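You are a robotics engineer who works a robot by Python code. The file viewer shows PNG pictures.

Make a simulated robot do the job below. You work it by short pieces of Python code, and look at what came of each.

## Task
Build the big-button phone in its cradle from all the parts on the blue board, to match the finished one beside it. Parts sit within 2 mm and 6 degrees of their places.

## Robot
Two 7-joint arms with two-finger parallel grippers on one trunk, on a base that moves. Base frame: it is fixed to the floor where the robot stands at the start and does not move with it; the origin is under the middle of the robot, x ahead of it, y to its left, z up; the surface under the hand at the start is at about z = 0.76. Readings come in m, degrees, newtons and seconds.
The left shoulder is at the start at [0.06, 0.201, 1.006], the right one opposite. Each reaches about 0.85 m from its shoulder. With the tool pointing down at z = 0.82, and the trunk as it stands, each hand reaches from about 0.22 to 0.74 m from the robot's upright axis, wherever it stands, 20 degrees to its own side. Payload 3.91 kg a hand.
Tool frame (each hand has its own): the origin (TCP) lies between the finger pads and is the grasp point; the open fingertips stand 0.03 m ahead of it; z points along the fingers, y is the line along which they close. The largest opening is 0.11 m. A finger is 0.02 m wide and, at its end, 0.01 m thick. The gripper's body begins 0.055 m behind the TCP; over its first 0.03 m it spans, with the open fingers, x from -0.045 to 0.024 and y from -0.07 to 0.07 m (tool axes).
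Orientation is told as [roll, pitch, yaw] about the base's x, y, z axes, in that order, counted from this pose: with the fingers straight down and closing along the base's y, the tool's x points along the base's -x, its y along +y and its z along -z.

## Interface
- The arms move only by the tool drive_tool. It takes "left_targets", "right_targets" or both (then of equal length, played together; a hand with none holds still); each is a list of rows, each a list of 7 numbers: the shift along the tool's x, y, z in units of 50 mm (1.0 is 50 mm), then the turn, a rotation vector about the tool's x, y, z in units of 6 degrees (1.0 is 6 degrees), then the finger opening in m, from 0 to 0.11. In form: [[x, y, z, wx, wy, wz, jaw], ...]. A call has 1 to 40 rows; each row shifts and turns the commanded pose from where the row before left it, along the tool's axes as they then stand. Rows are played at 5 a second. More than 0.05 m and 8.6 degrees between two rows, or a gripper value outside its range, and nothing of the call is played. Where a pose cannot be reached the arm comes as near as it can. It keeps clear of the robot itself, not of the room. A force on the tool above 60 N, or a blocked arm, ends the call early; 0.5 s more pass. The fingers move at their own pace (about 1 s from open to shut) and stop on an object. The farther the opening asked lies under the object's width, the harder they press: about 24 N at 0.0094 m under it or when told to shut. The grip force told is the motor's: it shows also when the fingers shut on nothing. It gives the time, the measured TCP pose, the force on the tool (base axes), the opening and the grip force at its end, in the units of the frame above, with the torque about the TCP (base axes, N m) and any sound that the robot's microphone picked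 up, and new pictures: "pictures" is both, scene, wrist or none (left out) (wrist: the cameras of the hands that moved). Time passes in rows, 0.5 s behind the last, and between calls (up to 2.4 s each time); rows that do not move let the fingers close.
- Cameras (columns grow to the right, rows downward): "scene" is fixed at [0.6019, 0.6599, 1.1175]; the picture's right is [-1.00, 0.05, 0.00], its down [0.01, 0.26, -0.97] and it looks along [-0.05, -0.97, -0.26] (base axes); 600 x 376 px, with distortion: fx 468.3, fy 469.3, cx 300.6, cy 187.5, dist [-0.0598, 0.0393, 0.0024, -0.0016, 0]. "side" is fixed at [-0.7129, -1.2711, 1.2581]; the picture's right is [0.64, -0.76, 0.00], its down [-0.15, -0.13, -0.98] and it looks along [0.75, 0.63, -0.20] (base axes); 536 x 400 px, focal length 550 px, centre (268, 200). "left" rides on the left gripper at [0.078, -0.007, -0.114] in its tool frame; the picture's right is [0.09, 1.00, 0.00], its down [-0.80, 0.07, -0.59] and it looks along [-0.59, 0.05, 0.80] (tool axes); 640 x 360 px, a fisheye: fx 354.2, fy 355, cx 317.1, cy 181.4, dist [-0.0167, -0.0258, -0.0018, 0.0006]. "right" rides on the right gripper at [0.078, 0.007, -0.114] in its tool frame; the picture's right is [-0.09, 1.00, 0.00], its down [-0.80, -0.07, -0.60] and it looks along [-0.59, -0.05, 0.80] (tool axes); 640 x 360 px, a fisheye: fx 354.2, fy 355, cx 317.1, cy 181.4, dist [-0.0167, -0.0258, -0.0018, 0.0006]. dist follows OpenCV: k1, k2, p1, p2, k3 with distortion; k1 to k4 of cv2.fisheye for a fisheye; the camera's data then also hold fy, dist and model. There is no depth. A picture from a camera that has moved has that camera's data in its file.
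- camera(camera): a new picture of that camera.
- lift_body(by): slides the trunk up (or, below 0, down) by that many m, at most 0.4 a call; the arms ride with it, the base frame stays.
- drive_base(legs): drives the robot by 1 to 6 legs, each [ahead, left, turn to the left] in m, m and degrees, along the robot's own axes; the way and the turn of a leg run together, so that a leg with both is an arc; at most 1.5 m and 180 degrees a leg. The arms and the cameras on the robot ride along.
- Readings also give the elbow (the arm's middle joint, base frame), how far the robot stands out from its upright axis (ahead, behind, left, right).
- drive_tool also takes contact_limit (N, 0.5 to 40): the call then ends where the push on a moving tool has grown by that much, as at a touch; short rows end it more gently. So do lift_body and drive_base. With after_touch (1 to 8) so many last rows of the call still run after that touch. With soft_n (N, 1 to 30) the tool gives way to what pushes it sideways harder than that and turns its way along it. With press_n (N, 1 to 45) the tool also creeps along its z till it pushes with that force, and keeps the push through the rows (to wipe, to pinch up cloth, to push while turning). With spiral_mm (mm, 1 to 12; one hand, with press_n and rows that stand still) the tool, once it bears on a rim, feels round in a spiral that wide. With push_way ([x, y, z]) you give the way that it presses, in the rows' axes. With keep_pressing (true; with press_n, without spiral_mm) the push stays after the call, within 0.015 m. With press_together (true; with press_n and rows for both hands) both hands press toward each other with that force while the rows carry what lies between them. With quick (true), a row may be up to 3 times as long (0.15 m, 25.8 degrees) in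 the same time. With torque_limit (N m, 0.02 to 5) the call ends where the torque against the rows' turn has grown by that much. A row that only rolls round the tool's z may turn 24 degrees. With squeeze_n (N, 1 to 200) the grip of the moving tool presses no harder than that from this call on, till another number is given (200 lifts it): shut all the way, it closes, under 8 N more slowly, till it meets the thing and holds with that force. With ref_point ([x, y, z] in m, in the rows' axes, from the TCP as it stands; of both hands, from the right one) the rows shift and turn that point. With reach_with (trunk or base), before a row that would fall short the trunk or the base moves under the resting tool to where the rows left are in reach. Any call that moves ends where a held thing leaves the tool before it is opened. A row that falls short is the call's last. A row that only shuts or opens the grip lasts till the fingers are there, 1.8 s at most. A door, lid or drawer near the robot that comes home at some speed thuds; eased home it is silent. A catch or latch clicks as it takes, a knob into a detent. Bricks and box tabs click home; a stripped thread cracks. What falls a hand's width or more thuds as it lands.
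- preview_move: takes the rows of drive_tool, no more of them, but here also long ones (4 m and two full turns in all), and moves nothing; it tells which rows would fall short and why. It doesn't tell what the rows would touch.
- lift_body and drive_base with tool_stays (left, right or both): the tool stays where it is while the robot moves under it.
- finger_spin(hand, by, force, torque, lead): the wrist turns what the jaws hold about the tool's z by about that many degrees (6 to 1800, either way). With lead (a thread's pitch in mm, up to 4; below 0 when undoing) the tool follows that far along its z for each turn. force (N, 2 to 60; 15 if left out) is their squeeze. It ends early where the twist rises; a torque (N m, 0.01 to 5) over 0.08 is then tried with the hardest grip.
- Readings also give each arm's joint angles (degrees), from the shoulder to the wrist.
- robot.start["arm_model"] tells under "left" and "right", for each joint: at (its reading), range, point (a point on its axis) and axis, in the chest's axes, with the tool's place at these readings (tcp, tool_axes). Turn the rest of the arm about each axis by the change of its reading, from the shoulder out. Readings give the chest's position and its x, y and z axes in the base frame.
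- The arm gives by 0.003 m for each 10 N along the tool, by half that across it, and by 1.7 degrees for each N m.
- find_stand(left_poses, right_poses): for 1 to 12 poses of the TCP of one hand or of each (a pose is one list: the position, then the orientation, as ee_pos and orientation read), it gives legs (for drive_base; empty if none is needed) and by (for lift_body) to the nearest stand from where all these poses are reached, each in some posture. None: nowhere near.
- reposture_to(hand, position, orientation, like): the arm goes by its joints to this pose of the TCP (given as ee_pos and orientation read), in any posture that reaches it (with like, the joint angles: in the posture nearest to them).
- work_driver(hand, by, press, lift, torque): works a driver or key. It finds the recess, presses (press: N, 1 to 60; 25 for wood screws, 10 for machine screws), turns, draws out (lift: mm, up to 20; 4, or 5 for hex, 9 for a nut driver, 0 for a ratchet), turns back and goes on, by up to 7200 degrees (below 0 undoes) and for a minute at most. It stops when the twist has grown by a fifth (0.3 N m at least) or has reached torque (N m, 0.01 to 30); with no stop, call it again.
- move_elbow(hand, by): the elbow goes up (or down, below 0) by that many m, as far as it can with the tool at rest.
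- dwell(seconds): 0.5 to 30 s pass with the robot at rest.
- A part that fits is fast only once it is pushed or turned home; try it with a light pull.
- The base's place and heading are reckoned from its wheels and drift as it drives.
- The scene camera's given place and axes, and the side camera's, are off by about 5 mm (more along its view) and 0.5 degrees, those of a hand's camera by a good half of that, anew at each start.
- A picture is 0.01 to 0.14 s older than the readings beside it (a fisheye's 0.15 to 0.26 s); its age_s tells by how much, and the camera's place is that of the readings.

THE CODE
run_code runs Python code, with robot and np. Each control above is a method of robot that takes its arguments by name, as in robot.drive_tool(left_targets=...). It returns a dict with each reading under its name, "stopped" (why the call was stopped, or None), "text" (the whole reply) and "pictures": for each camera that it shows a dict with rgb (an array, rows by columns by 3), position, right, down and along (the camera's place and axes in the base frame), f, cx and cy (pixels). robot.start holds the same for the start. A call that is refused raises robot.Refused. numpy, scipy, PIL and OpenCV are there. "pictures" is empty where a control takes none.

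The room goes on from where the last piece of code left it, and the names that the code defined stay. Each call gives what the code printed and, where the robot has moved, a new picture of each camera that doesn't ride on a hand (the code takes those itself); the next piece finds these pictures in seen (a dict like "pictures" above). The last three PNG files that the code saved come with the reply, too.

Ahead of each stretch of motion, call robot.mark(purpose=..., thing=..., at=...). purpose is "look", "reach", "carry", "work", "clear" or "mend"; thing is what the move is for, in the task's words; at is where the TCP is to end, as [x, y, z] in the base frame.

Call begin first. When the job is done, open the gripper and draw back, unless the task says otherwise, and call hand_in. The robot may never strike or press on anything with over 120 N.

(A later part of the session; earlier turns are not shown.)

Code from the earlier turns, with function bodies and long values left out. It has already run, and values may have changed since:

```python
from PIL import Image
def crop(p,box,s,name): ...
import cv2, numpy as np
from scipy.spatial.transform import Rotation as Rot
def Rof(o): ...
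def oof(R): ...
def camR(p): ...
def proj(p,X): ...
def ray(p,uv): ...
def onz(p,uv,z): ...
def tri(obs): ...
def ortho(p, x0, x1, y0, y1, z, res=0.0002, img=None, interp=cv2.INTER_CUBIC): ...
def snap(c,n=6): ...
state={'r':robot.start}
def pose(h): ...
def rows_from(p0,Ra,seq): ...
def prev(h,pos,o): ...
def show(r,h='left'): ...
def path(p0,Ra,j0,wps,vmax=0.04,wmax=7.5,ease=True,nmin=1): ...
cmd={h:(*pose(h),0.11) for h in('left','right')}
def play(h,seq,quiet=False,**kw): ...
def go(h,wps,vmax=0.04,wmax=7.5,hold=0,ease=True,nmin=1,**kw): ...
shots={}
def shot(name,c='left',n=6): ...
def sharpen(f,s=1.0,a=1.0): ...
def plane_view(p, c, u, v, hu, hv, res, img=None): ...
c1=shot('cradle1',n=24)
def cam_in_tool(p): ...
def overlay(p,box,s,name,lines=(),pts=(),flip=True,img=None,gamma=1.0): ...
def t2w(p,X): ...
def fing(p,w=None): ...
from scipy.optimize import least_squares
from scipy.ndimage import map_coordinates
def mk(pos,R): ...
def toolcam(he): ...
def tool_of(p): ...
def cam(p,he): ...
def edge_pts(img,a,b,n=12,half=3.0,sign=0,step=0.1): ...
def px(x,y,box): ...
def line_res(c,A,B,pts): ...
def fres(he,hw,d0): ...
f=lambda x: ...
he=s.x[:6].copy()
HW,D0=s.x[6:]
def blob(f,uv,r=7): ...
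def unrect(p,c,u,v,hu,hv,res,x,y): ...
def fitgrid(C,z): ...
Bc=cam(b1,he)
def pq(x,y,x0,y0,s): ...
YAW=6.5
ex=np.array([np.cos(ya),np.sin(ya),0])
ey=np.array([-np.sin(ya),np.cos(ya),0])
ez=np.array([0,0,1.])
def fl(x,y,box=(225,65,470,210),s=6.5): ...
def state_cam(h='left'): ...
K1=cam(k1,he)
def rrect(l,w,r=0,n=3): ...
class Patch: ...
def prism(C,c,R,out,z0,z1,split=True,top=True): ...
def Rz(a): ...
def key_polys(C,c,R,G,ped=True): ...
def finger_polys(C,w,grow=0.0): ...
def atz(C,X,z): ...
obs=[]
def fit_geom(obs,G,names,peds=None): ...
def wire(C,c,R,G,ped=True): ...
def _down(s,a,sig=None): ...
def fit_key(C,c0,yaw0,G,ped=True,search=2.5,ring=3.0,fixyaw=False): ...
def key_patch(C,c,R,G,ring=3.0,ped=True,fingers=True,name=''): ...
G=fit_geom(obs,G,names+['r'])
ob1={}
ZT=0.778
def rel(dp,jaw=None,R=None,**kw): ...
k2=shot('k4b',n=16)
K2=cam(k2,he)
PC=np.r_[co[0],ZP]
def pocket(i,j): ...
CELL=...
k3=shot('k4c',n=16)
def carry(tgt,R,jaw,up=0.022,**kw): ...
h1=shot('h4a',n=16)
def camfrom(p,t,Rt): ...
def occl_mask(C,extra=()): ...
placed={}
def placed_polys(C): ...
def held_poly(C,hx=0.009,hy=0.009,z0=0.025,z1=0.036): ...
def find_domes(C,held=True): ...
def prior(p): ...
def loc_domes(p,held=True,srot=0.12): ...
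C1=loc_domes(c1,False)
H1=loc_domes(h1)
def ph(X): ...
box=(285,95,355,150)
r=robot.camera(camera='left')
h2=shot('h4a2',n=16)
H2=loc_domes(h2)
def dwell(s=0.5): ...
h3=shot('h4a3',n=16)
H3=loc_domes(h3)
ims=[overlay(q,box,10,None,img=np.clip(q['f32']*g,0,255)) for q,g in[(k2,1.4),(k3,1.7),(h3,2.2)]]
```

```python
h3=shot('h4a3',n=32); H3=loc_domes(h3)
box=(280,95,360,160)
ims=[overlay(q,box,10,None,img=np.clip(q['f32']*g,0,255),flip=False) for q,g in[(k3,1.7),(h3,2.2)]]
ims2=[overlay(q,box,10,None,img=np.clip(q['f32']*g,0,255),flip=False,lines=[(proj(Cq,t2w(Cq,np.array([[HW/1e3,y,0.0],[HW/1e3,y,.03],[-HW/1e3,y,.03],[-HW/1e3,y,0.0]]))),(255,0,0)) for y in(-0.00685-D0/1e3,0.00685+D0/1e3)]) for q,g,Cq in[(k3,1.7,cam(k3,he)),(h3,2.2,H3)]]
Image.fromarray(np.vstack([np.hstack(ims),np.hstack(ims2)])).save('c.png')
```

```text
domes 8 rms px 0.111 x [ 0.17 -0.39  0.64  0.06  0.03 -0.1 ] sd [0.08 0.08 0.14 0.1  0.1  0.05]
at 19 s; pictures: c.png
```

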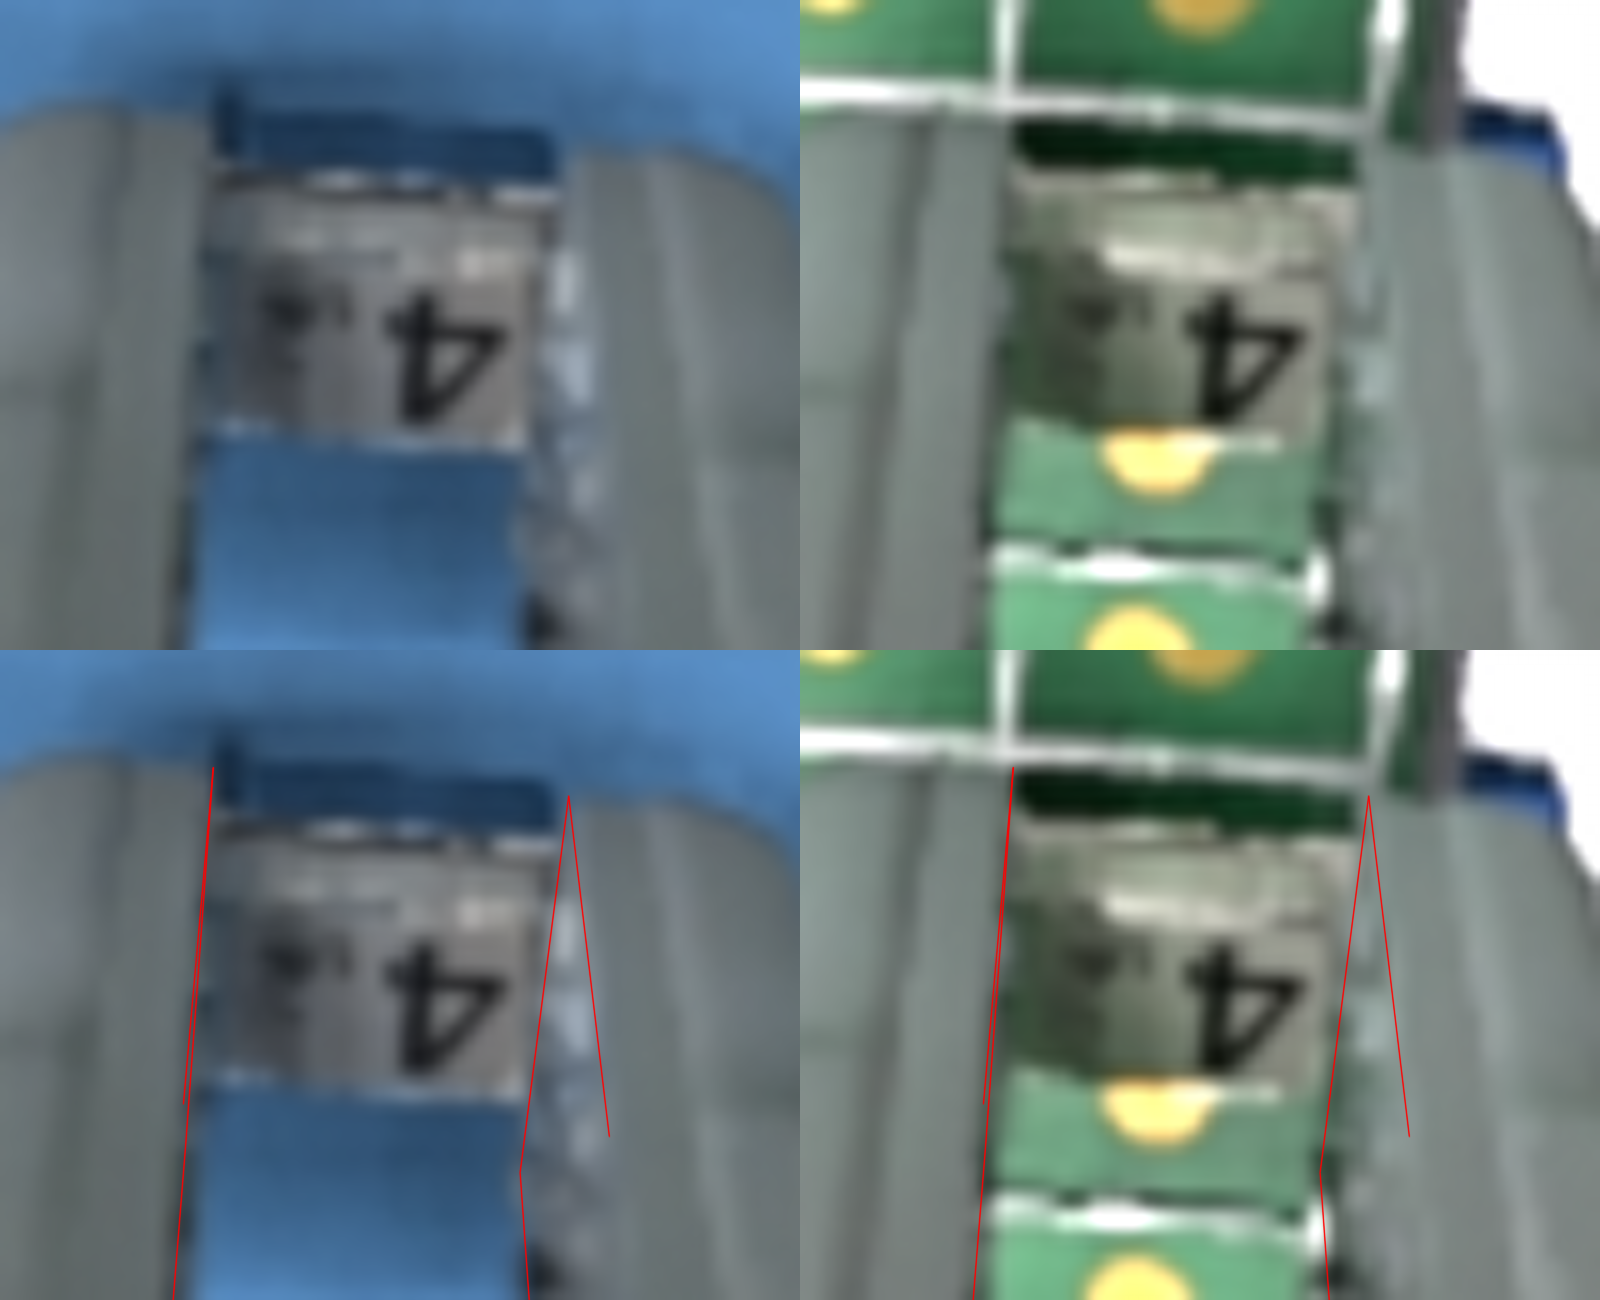

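```python
def label_shift(pa,pb,uv,hw=9,hh=9,rng=4):
    def prep(p):
        g=np.log(p['f32'].mean(2)+8); return (g-cv2.GaussianBlur(g,(0,0),2.5)).astype(np.float32)
    A,B=prep(pa),prep(pb); Y,X=np.mgrid[-hh:hh+1,-hw:hw+1]; a=map_coordinates(A,[Y+uv[1],X+uv[0]],order=3).ravel(); a=(a-a.mean())/a.std()
    def sc(d):
        b=map_coordinates(B,[Y+uv[1]+d[1],X+uv[0]+d[0]],order=1).ravel(); return -(a@((b-b.mean())/b.std()))/len(a)
    best=min(((sc((x,y)),x,y) for x in np.arange(-rng,rng+.1,.5) for y in np.arange(-rng,rng+.1,.5)))
    from scipy.optimize import minimize
    s=minimize(sc,best[1:],method='Nelder-Mead',options=dict(xatol=.01,initial_simplex=np.array(best[1:])+np.array([[0,0],[.3,0],[0,.3]]))); return s.x,-s.fun
print('label k2->k3',label_shift(k2,k3,(324.5,130.5),6,6),'k3->h3',label_shift(k3,h3,(323.5,130.5),6,6))
b=fit_key(K2,atz(K1,obs[2][2],ZT)+np.array([.0005,-.0011,0]),YAW-1,G,search=0); uv=proj(K2,b[0])[0]; print(b,uv)
TC=toolcam(he)
def in_tool(uv,z):
    d=ray(TC,uv)[0]; return TC['position']+d*(z-TC['position'][2])/d[2]
sh=label_shift(k2,h3,(324.5,130.5),6,6)[0]
for d in(3.5,4.5,5.5): print(d,in_tool(uv,0.03-d/1e3)*1000,in_tool(uv+sh,0.03-d/1e3)*1000)
```

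```text
label k2->k3 (array([-1.2144, -0.0199]), np.float64(0.9850030541419983)) k3->h3 (array([-0.1979,  0.0699]), np.float64(0.9736447930335999))
(array([ 0.55  , -0.2519,  0.778 ]), np.float64(5.247266923615236), 12.68171693352759) [317.3201 129.9397]
3.5 [ 0.4056  0.2457 26.5   ] [ 0.3247 -0.3852 26.5   ]
4.5 [ 0.938   0.1939 25.5   ] [ 0.8576 -0.4325 25.5   ]
5.5 [ 1.4703  0.1421 24.5   ] [ 1.3906 -0.4797 24.5   ]
at 19 s; pictures: none, as the robot has not moved
```

```python
def descend(dxy,dyaw,fast,slow,step=0.0006,limit=2.0,jaw=0.0,**kw):
    p,Q,j=cmd['left']; R=Rz(dyaw)@Q; q=p+ex*dxy[0]+ey*dxy[1]; seq=[]
    n=max(1,int(np.ceil(fast/0.003)))
    for i in range(n): seq.append((q-ez*fast*(i+1)/n,R,jaw))
    m=int(round(slow/step))
    for i in range(m): seq.append((q-ez*(fast+step*(i+1)),R,jaw))
    return play('left',seq,contact_limit=limit,**kw)
r=descend((0.001,0.0006),0.2,0.005,0.0066)
print(r['text'])
dwell()
h4=shot('h4b',n=16); H4=loc_domes(h4); print(oof(H4['tcp'][1]),'tips',ph(t2w(H4,[0,0,.03])[0]))
print('label',label_shift(h3,h4,(323.5,130.5),6,6))
Image.fromarray(overlay(h4,(260,75,380,175),12,None,img=np.clip(h4['f32']*1.8,0,255))).save('a.png')
```

```text
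t 20.7 stop stopped in row 8 (left hand): the force on the tool changed by as much as was asked; the commanded pose now lies on the row's line, as far along as the tool got pos [0.3822, -0.2896, 0.8108] ori [0.1, 0.1, 6.9] F [1.1, 0.5, 1.2] w 0.0137 g 7.7 q [-22.6, 33.0, -16.7, 126.3, -24.5, 27.1, 37.8]
    ["left joints allow a turn about the tool's z of: [250.0, -220.0]", "stopped in row 8 (left hand): the force on the tool changed by as much as was asked; the commanded pose now lies on the row's line, as far along as the tool got"]
    err mm [-1.4 -1.2  3.5] deg [0.09 0.11 0.2 ]
clock: 20.7
left_ee_pos: [0.3822, -0.2896, 0.8108]
left_orientation: [0.1, 0.1, 6.9]
left_contact_force: [1.1, 0.5, 1.2]
left_torque: [0.04, 0.02, -0.05]
left_width: 0.0137
left_grip_force: 7.7
left_joint angles: [-22.6, 33.0, -16.7, 126.3, -24.5, 27.1, 37.8]
left_elbow: [0.2611, -0.2162, 1.2942]
right_ee_pos: [0.3348, -0.7719, 1.0115]
right_orientation: [0.1, 0.1, -0.4]
right_contact_force: [-0.4, -1.2, -0.2]
right_torque: [-0.01, 0.01, 0.03]
right_width: 0.1103
right_grip_force: 0.0
right_joint angles: [13.3, -8.2, 3.4, 115.7, -20.5, 70.1, -3.3]
right_elbow: [0.0397, -0.7526, 1.3229]
left joints allow a turn about the tool's z of: [250.0, -220.0]
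trunk travel left (down, up): [-0.449, 0.141]
robot x, y, heading: [0.0331, -0.4462, -0.2]
stands out: [0.409, 0.287, 0.293, 0.393]
chest position: [0.0299, -0.4479, 1.0053]
chest axes: [[1.0, -0.0047, -0.0011], [0.0047, 1.0, 0.0004], [0.0011, -0.0004, 1.0]]
stopped in row 8 (left hand): the force on the tool changed by as much as was asked; the commanded pose now lies on the row's line, as far along as the tool got
t 21.2 stop None pos [0.3822, -0.2897, 0.8108] ori [0.1, 0.1, 6.9] F [0.4, 0.6, 1.8] w 0.0137 g 7.3 q [-22.6, 33.0, -16.7, 126.3, -24.5, 27.1, 37.8]
domes 6 rms px 0.089 x [-0.21 -0.87  0.94  0.05 -0.   -0.14] sd [0.07 0.06 0.14 0.1  0.1  0.05]
[0.136  0.1749 6.7672] tips [-0.6934 16.6228  3.612 ]
label (array([ 0.0215, -0.0246]), np.float64(0.9917434453964233))
at 21 s; pictures: scene, side, a.png
```

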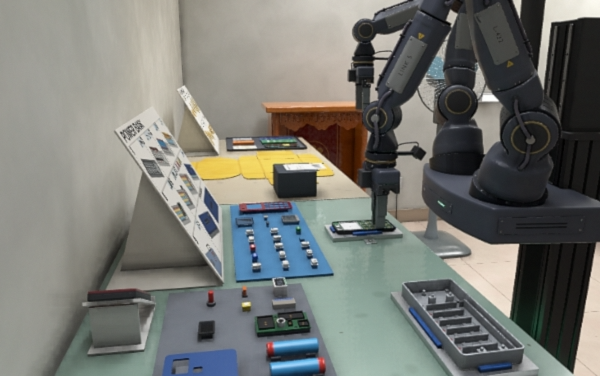

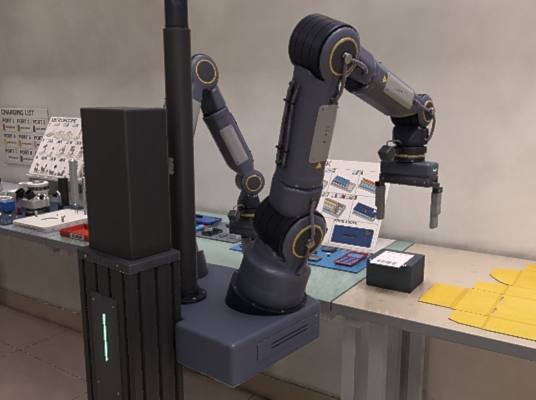

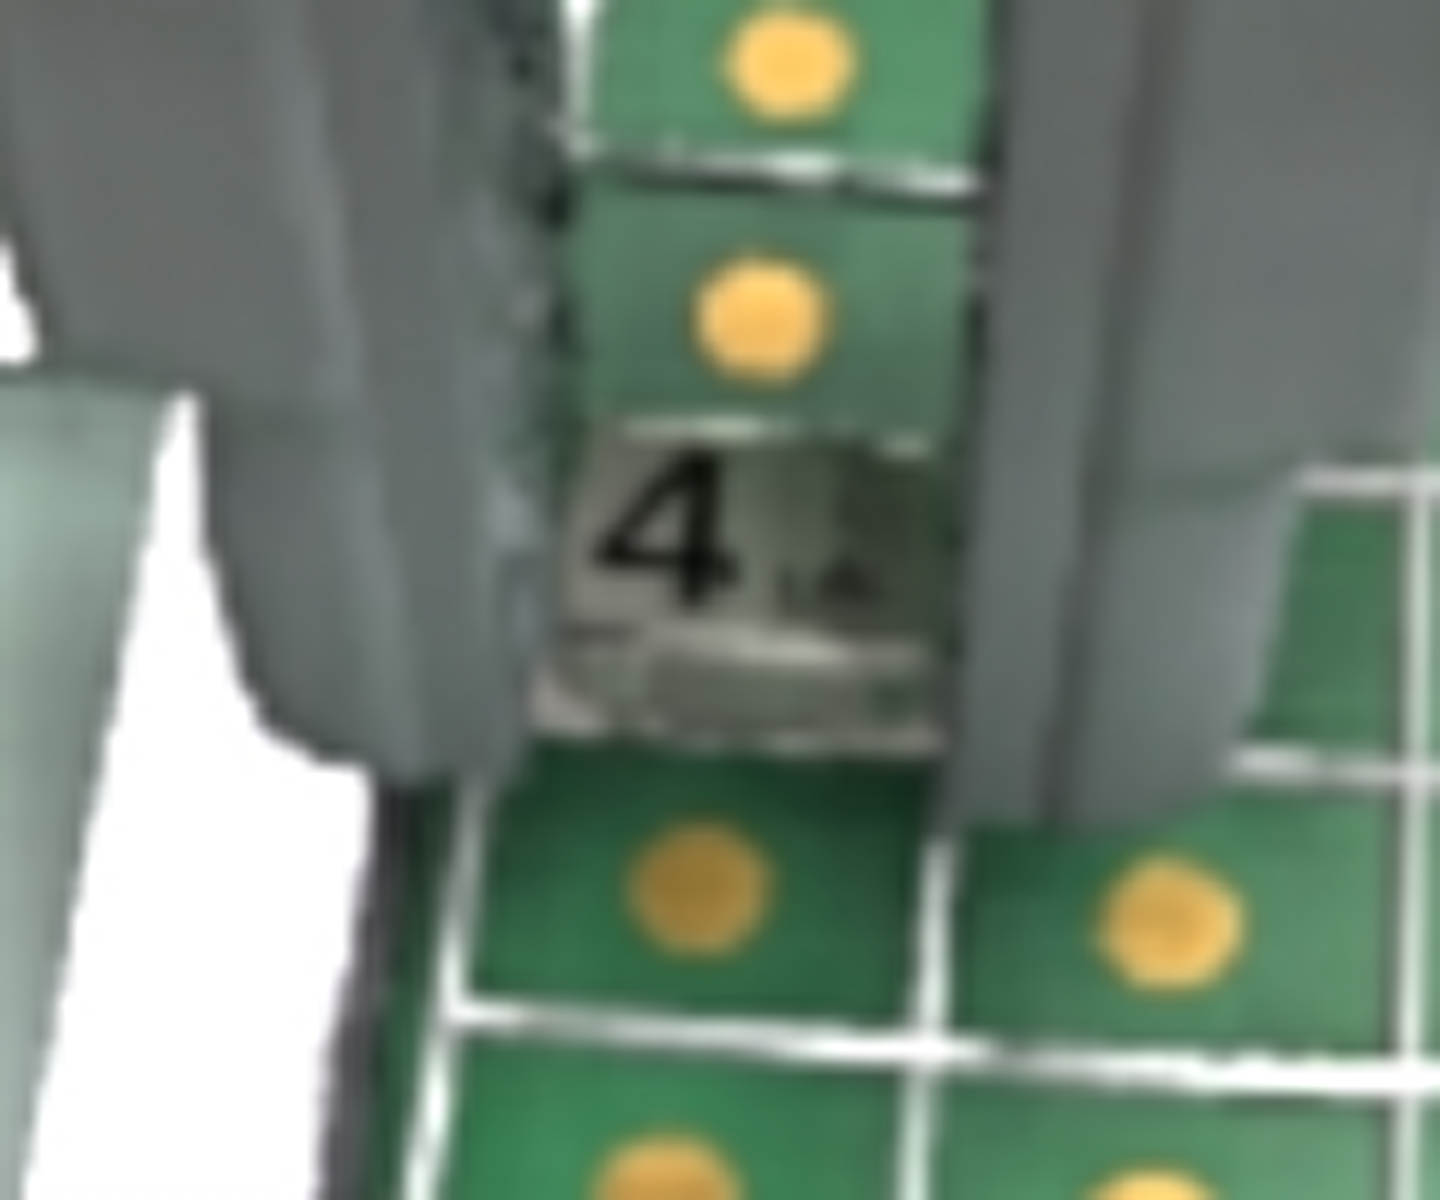

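```python
trk=[]
def meas(name,n=10,held=True,box=(260,75,380,175),g=1.8,fn='a.png'):
    q=shot(name,n=n); Hh=loc_domes(q,held); tp=ph(t2w(Hh,[0,0,.03])[0]); o=oof(Hh['tcp'][1])
    cp=ph(cmd['left'][0]+cmd['left'][1]@[0,0,.03]); rp=ph(pose('left')[0]+pose('left')[1]@[0,0,.03]); t,R=tool_of(q)
    print('tips',tp.round(2),'ori',o.round(2),'| cmd',cp.round(2),'| read',rp.round(2),'| cam',ph(t+R@[0,0,.03]).round(2))
    trk.append((name,tp,o,cp,rp,state['r']['left_joint angles']))
    if fn: Image.fromarray(overlay(q,box,1440//(box[2]-box[0]),None,img=np.clip(q['f32']*g,0,255))).save(fn)
    return Hh
def stepsP(ds,jaw=None,hold=3,dyaw=0,**kw):
    p,Q,j=cmd['left']; j=j if jaw is None else jaw; seq=[]
    for d in ds:
        p=p+(ex*d[0]+ey*d[1]+ez*d[2])*1e-3; seq.append((p,Rz(dyaw)@Q,j if len(d)<4 else d[3]))
    return play('left',seq+[seq[-1]]*hold,**kw)
stepsP([(0.55,0.35,-0.2)]*3,dyaw=-0.2)
H5=meas('h4c')
```

```text
t 22.5 stop None pos [0.3823, -0.2882, 0.812] ori [0.1, 0.2, 6.9] F [0.4, 1.2, -0.3] w 0.0137 g 7.3 q [-22.4, 32.9, -16.6, 126.1, -24.4, 27.3, 37.6]
    ["left joints allow a turn about the tool's z of: [250.0, -220.0]"]
    err mm [-1.4  0.2  1.8] deg [-0.01  0.1   0.2 ]
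domes 7 rms px 0.107 x [ 1.69 -0.43  0.87  0.04  0.06 -0.16] sd [0.07 0.06 0.14 0.1  0.1  0.05]
tips [ 0.53 17.14  4.11] ori [0.16 0.28 6.71] | cmd [ 1.07 18.19  1.3 ] | read [-0.37 18.52  3.1 ] | cam [-1.76 16.94  3.37]
at 23 s; pictures: scene, side, a.png
```

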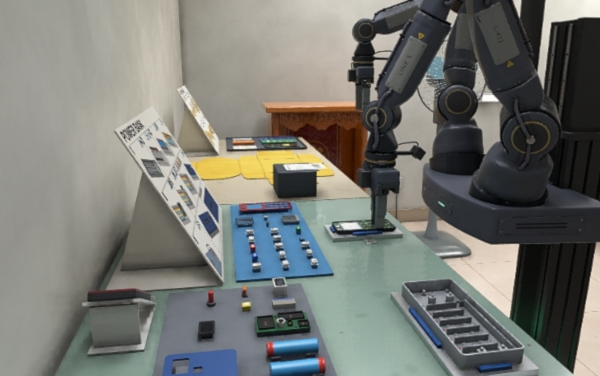

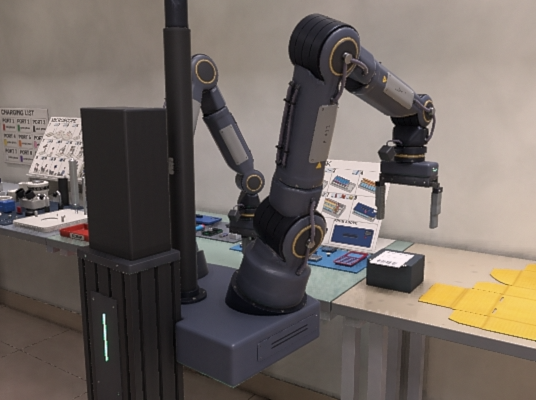

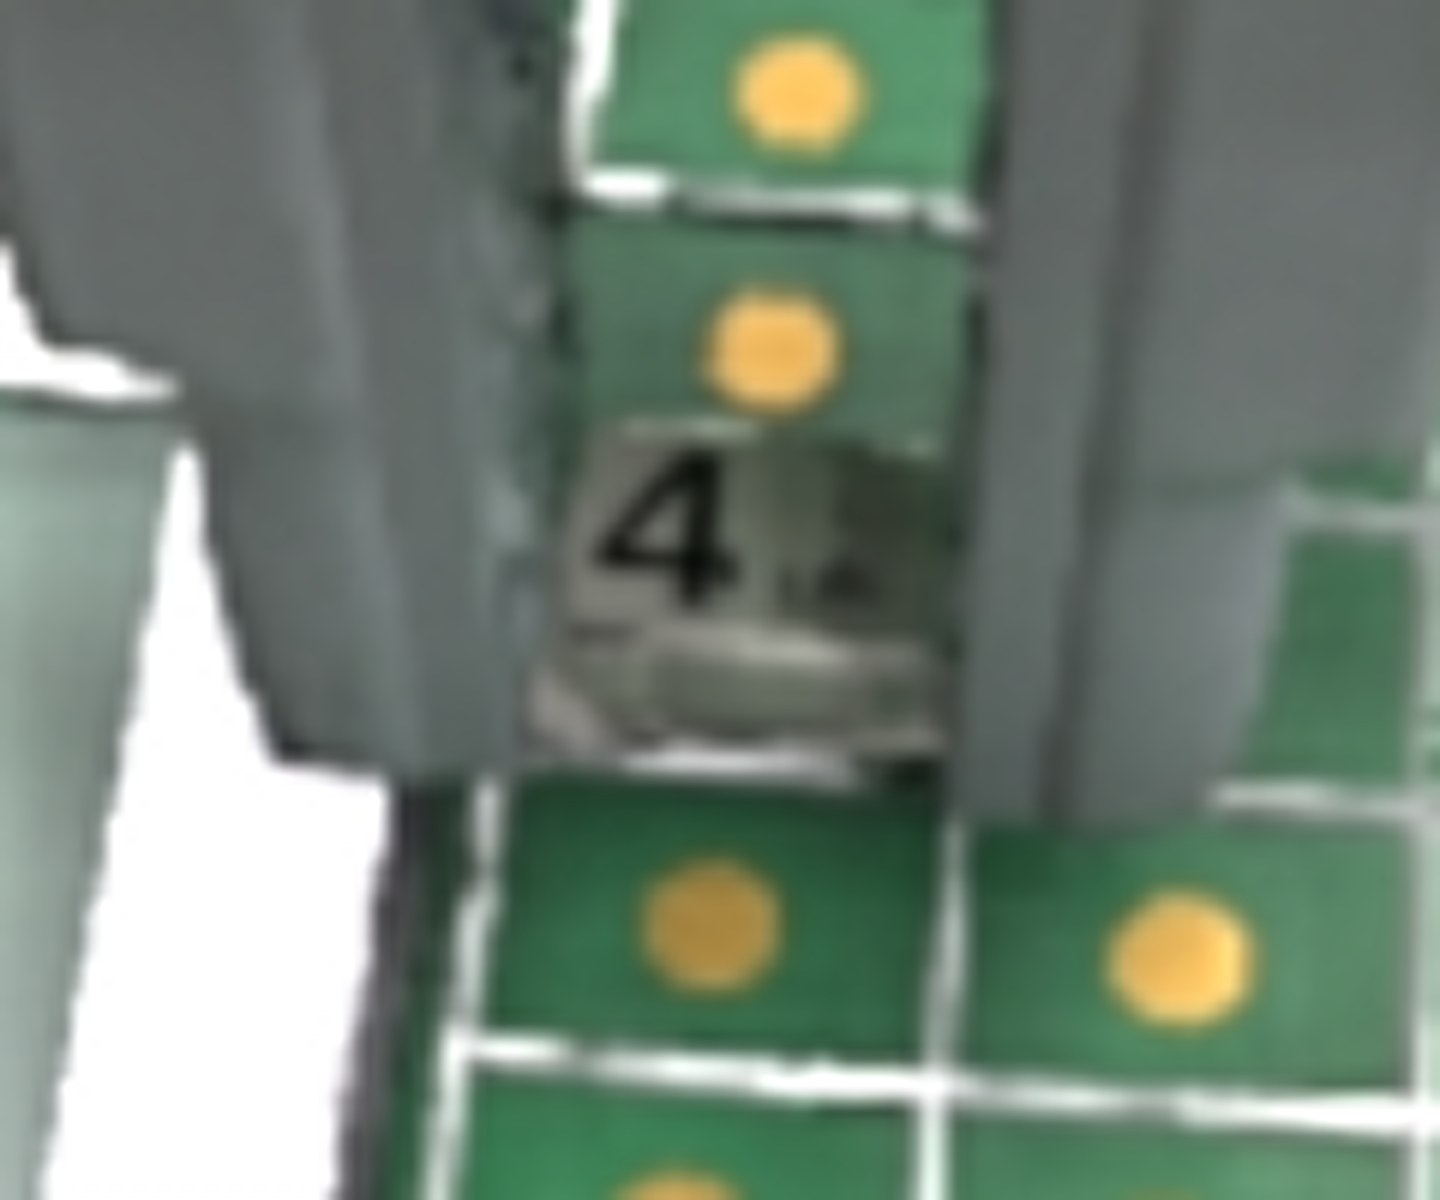

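```python
stepsP([(0.45,0.6,0),(0,0,-0.7),(0,0,-0.7),(0,0,-0.7)])
H6=meas('h4d')
```

```text
t 24.0 stop None pos [0.3827, -0.287, 0.81] ori [0.2, 0.3, 6.5] F [-0.3, 1.4, 4.8] w 0.0137 g 7.3 q [-22.1, 33.4, -16.6, 125.9, -24.7, 27.1, 37.2]
    ["left joints allow a turn about the tool's z of: [250.0, -220.0]"]
    err mm [-1.4  0.7  1.9] deg [ 0.08  0.21 -0.2 ]
domes 7 rms px 0.078 x [ 0.86 -1.27  0.78  0.06 -0.01 -0.02] sd [0.07 0.06 0.14 0.1  0.1  0.05]
tips [ 1.18 17.8   2.17] ori [0.32 0.26 6.39] | cmd [ 1.52 18.79 -0.8 ] | read [ 0.11 19.72  1.1 ] | cam [ 0.81 18.54  1.68]
at 24 s; pictures: scene, side, a.png
```

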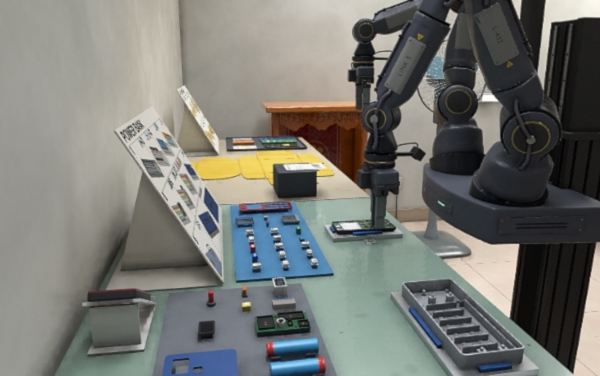

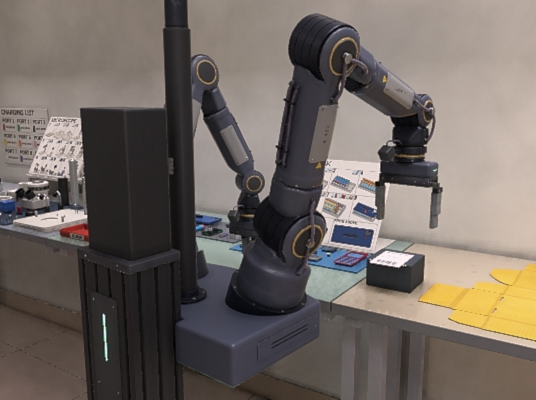

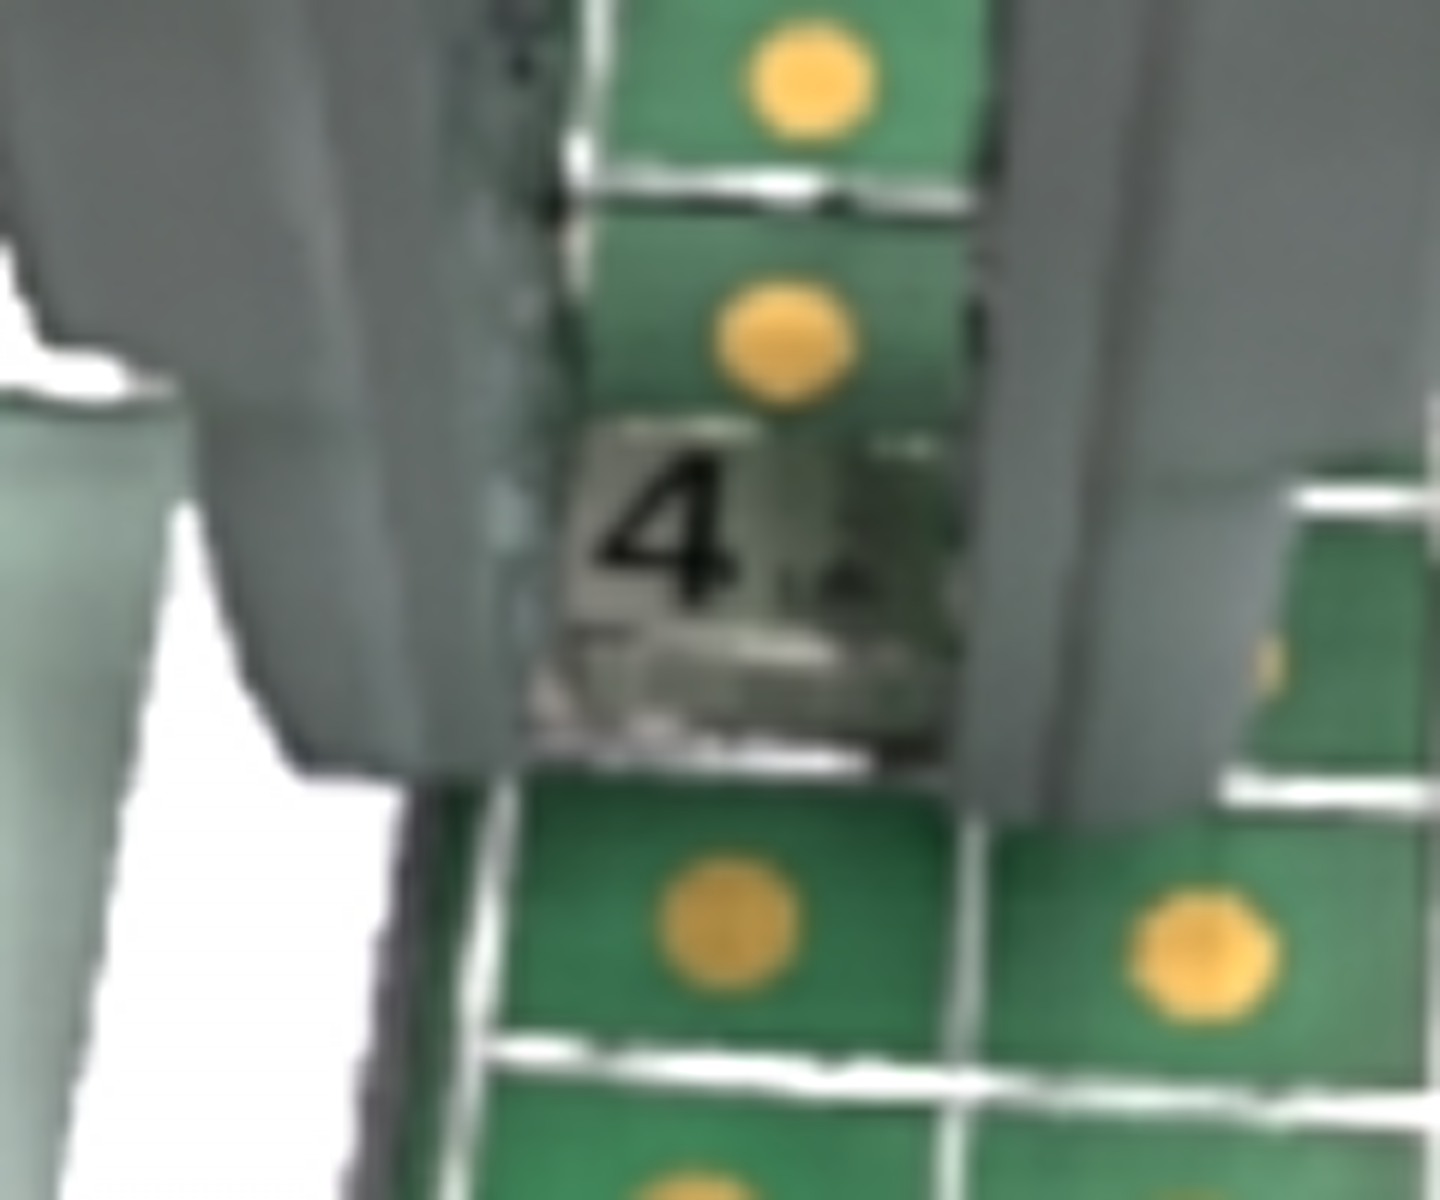

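```python
robot.mark(purpose='clear',thing='key 4',at=list(cmd['left'][0]+ez*0.025))
stepsP([(0,0,0.5,0.02),(0,0,0.3,0.02),(0,0,0.5,0.022),(0,0,4,0.026),(0,0,10,0.03),(0,0,7,0.03),(0,0,3,0.03)],hold=3)
placed['4']=1
H7=meas('h4e',n=24,held=False,box=(200,10,400,170),g=1.0)
a=fit_key(H7,pocket(2,0)+ez*0.0066,YAW,G,ped=False,search=0.9); print(ph(a[0]),a[1:])
```

```text
t 27.2 stop None pos [0.3845, -0.2866, 0.8358] ori [0.1, 0.1, 6.4] F [0.2, -0.5, -0.7] w 0.0298 g 0.2 q [-23.0, 28.7, -15.9, 125.7, -23.8, 31.9, 36.2]
    ["left joints allow a turn about the tool's z of: [240.0, -220.0]"]
    err mm [0.4 1.1 2.4] deg [ 0.  -0.  -0.3]
domes 9 rms px 0.044 x [ 0.1  -0.09  0.17  0.02 -0.02 -0.13] sd [0.1  0.1  0.15 0.1  0.1  0.05]
tips [ 1.76 19.27 26.82] ori [0.08 0.03 6.24] | cmd [ 1.52 18.79 24.5 ] | read [ 2.05 19.87 26.9 ] | cam [ 1.27 18.86 26.4 ]
[-0.6047 16.8831  6.6   ] (np.float64(7.3998909334819185), 13.540492883168215)
at 27 s; pictures: scene, side, a.png
```

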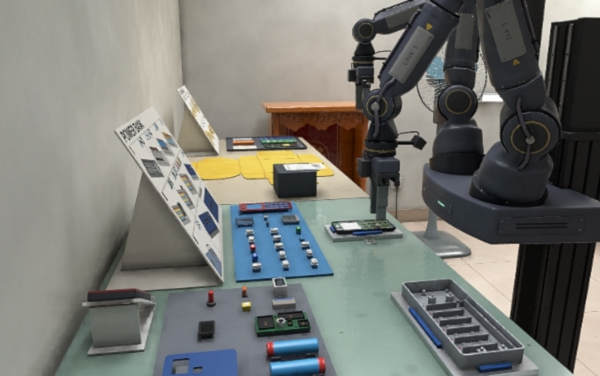

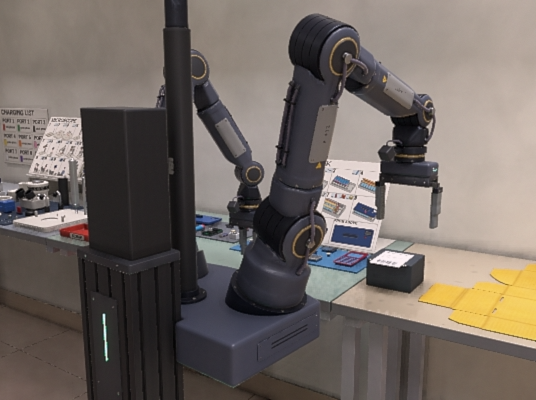

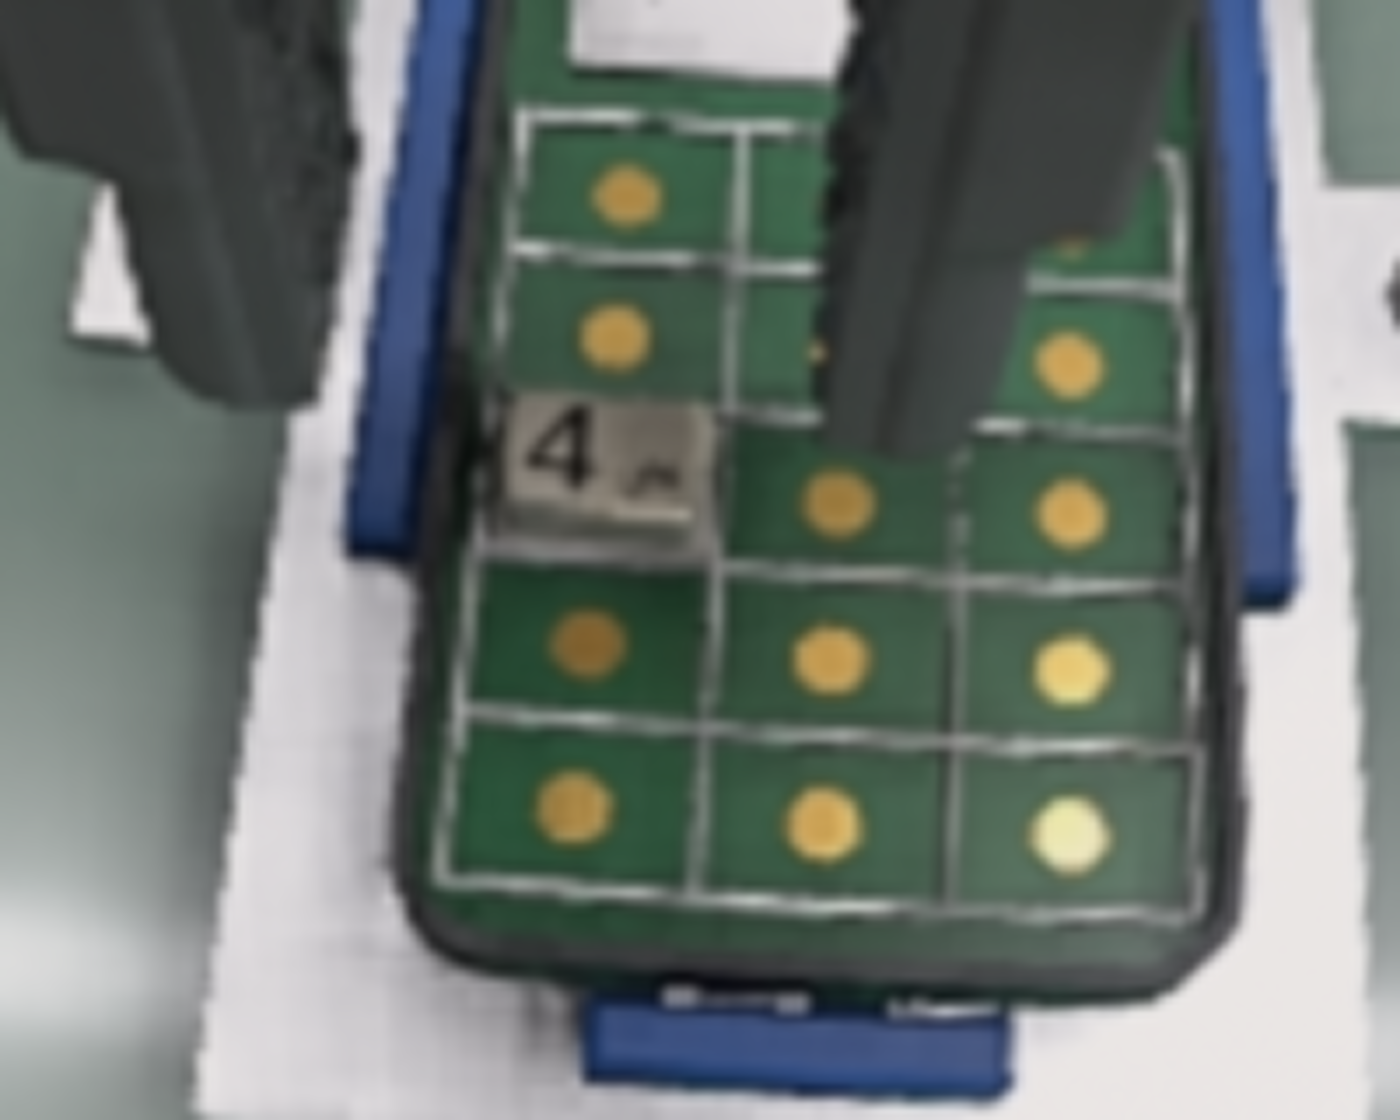

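```python
def warp_match(Ca,Cb,X,half=0.003,rng=0.0015,res=0.0002,hp=0.0012,hy=None):
    """shift (phone x,y) of the texture round X (plane z=X[2]) from view a to view b"""
    hy=half if hy is None else hy
    def g(C,m):
        im=plane_view(C,X,-ey,ex,hy+m+0.003,half+m+0.003,res).astype(np.float32).mean(2); im=np.log(im+8); im=im-cv2.GaussianBlur(im,(0,0),hp/res); k=int(round(0.003/res)); return im[k:-k,k:-k]
    A,B=g(Ca,0),g(Cb,rng); r=cv2.matchTemplate(B,A,cv2.TM_CCOEFF_NORMED); i,j=np.unravel_index(r.argmax(),r.shape)
    if i in(0,r.shape[0]-1) or j in(0,r.shape[1]-1): return None,0
    sub=lambda a,b,c:0.5*(a-c)/(a-2*b+c); n=int(round(rng/res))
    di=i+sub(*r[i-1:i+2,j])-n; dj=j+sub(*r[i,j-1:j+2])-n
    return -di*res*ex-dj*res*ey,float(r.max())
for z in(5,6,7,8):
    X=pocket(2,0)+ey*0.0032+ez*z/1e3; d,sc=warp_match(H6,H7,X,rng=0.0016); print(z,ph(PC+d),sc)
h7=shots['h4e']
Image.fromarray(overlay(H7,(295,85,350,130),24,None,wire(H7,pocket(2,0)+ez*0.0062,Rz(YAW),G,False),img=sharpen(h7['f32'],1,0.8)*1.3)).save('a.png')
# board views
views={}
for nm in ['board1','k4a','k4b','k4c']:
    p=shots[nm]; C=camfrom(p,*prior(p)); o={}
    for k in ob1:
        if k=='4' and nm=='k4c': continue
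        c=atz(Bc,ob1[k][0],0.778); uv=proj(C,c)[0]
        if not(15<uv[0]<625 and 15<uv[1]<345): continue
        m=occl_mask(C); u,v=uv.astype(int)
        if m[v-14:v+8,u-12:u+12].mean()>0.03 and k!='4': continue
        a=fit_key(C,c,ob1[k][1],G,search=0 if nm=='board1' else 2.5); o[k]=(proj(C,a[0])[0],a[1],a[2])
    views[nm]=o; print(nm,{k:round(v[2],1) for k,v in o.items()})
```

```text
5 [-0.4695 -0.447   0.    ] 0.9546480774879456
6 [-0.3906 -0.4181  0.    ] 0.9647324681282043
7 [-0.3172 -0.3865  0.    ] 0.9628567099571228
8 [-0.2279 -0.3673  0.    ] 0.9630144834518433
board1 {'#': 6.8, 'MENU': 5.0, 'END': 5.2, '7': 9.5, '9': 10.2, '8': 7.7, '5': 11.6, '*': 9.3, '0': 8.6, '6': 9.4, '2': 8.6, '3': 12.4, '4': 9.1, 'CALL': 6.7}
k4a {'*': 8.9, '6': 10.0, '2': 9.1, '3': 12.0, '4': 10.7, 'CALL': 9.9}
k4b {'6': 9.6, '2': 9.1, '3': 11.4, '4': 12.7, 'CALL': 9.8}
k4c {'6': 11.3, '2': 9.8, '3': 11.6, 'CALL': 9.0}
at 27 s; pictures: a.png
```

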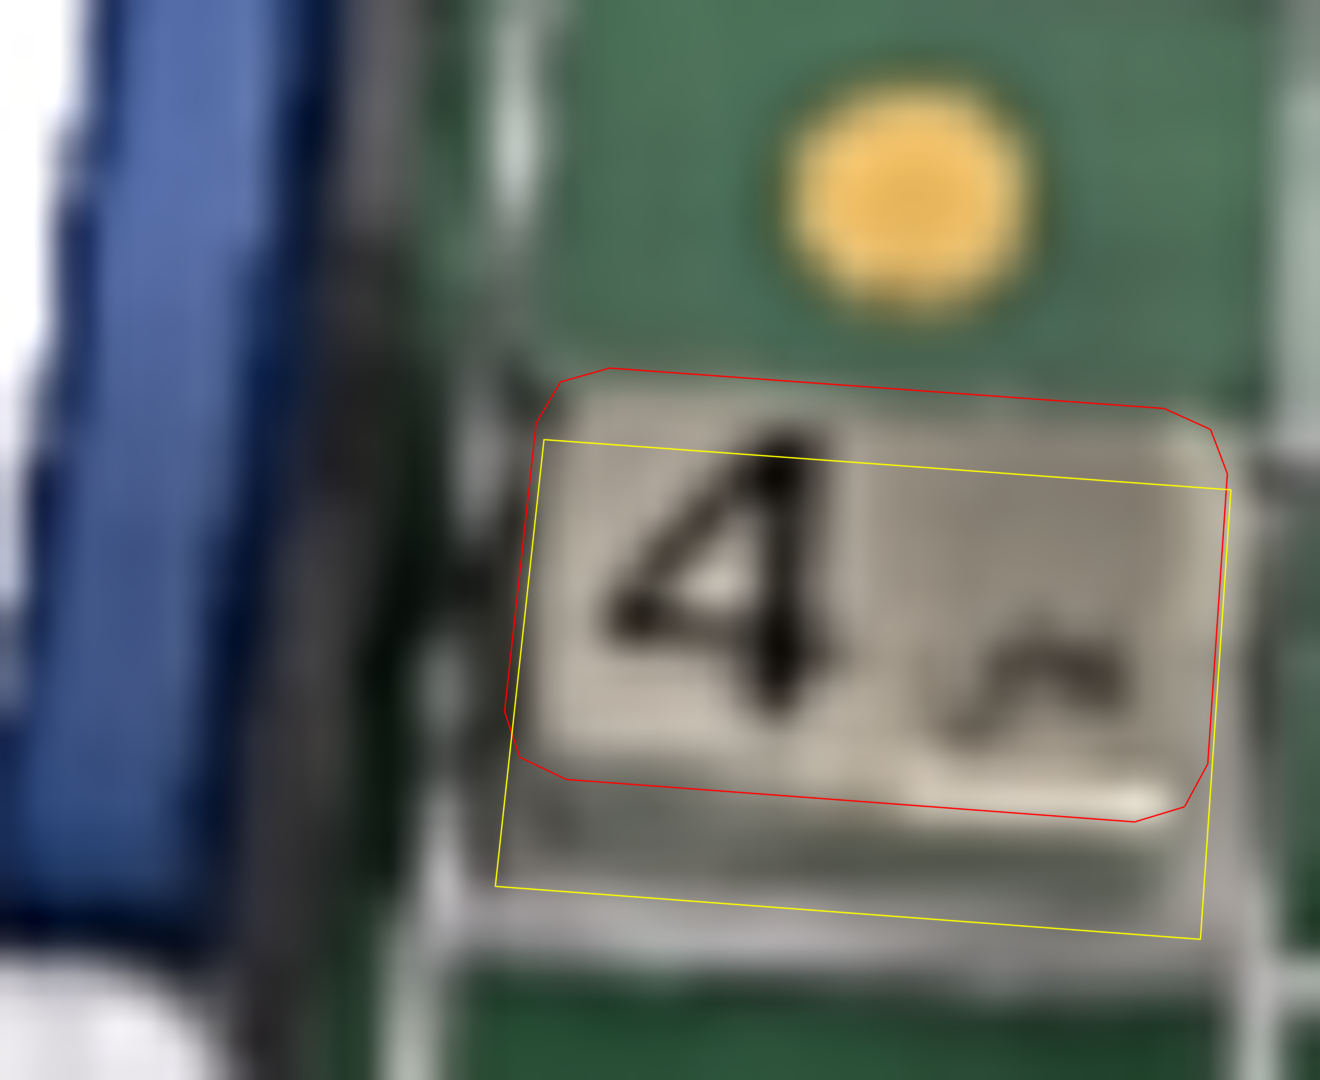

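```python
def bundle(anchor=None):
    ks=[k for k in ob1]; vs=list(views); pr={v:prior(shots[v]) for v in vs}
    def unpack(x):
        z=0.778+x[0]*1e-3; P={k:np.r_[K0xy[k]+x[1+2*i:3+2*i]*1e-3,z] for i,k in enumerate(ks)}; o=1+2*len(ks)
        Cs={v:camfrom(shots[v],pr[v][0]+x[o+6*i:o+6*i+3]*1e-3,Rot.from_rotvec(x[o+6*i+3:o+6*i+6],degrees=True).as_matrix()@pr[v][1]) for i,v in enumerate(vs)}
        return z,P,Cs,x[o:].reshape(-1,6)
    def f(x):
        z,P,Cs,d=unpack(x); out=[]
        for i,v in enumerate(vs):
            for k,o in views[v].items(): out+=list((proj(Cs[v],P[k])[0]-o[0])/0.3)
            out+=list(d[i,:3]/(2.5 if v in('k4a','k4b') else 0.7))+list(d[i,3:]/(0.25 if v in('k4a','k4b') else 0.1))
        return np.array(out)
    s=least_squares(f,np.zeros(1+2*len(ks)+6*len(vs)),loss='soft_l1'); z,P,Cs,d=unpack(s.x)
    print('z',z,'sd',np.sqrt(np.linalg.inv(s.jac.T@s.jac)[0,0])); print(d.round(2))
    for v in vs: print(v,'tip rel key4',((t2w(Cs[v],[0,0,.03])[0]-P['4'])*1000).round(2),{k:(proj(Cs[v],P[k])[0]-o[0]).round(1).tolist() for k,o in views[v].items()} if v!='board1' else '')
    return z,P,Cs
K0xy={k:atz(Bc,ob1[k][0],0.778)[:2] for k in ob1}
z,P,Cs=bundle()
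```

```text
z 0.7795547404463118 sd 1.6781098554919123
[[-0.79  0.39 -0.16  0.02  0.04  0.02]
 [ 0.21 -1.15  0.31  0.06 -0.01  0.08]
 [-0.6  -0.88  2.03 -0.19 -0.01 -0.12]
 [ 0.91 -0.2   0.01  0.01 -0.   -0.01]]
board1 tip rel key4 [-33.19   7.9  132.06] 
k4a tip rel key4 [ 0.03  0.77 20.12] {'*': [-0.1, 0.0], '6': [0.1, 0.0], '2': [-0.0, -0.1], '3': [0.1, -0.1], '4': [-0.3, 0.1], 'CALL': [0.2, -0.0]}
k4b tip rel key4 [ 1.33 -0.27 -4.89] {'6': [-0.1, 0.1], '2': [-0.0, -0.0], '3': [-0.0, 0.0], '4': [0.5, -0.3], 'CALL': [-0.3, 0.2]}
k4c tip rel key4 [ 1.9  -0.39 -4.81] {'6': [-0.0, -0.0], '2': [0.0, 0.0], '3': [-0.1, 0.0], 'CALL': [0.0, -0.0]}
at 27 s; pictures: none, as the robot has not moved
```

```python
def pw(x,y,z): return PC+(ex*x+ey*y+ez*z)*1e-3
C1=loc_domes(c1,False)
def rectify(C,z,name,x=(-60,110),y=(-65,65),res=0.12,g=1.0,img=None,grid=10):
    im=plane_view(C,pw((x[0]+x[1])/2,(y[0]+y[1])/2,z),-ey,ex,(y[1]-y[0])/2e3,(x[1]-x[0])/2e3,res/1e3,(C['f32'] if img is None else img)*g).copy()
    if grid:
        for a in range(int(np.ceil(x[0]/grid))*grid,int(x[1])+1,grid):
            r=int(round((x[1]-a)/res)); cv2.line(im,(0,r),(14,r),(255,0,0),1); cv2.putText(im,str(a),(16,r+4),0,0.45,(255,0,0),1)
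        for b in range(int(np.ceil(y[0]/grid))*grid,int(y[1])+1,grid):
            c=int(round((y[1]-b)/res)); cv2.line(im,(c,0),(c,14),(255,0,0),1); cv2.putText(im,str(b),(c-10,28),0,0.45,(255,0,0),1)
    if name: Image.fromarray(im).save(name)
    return im
rectify(C1,-8,'a.png'); rectify(H7,-8,'b.png');
```

```text
domes 14 rms px 0.085 x [ 0.27 -0.23 -0.05  0.02 -0.06 -0.03] sd [0.13 0.14 0.13 0.11 0.11 0.04]
at 27 s; pictures: a.png, b.png
```

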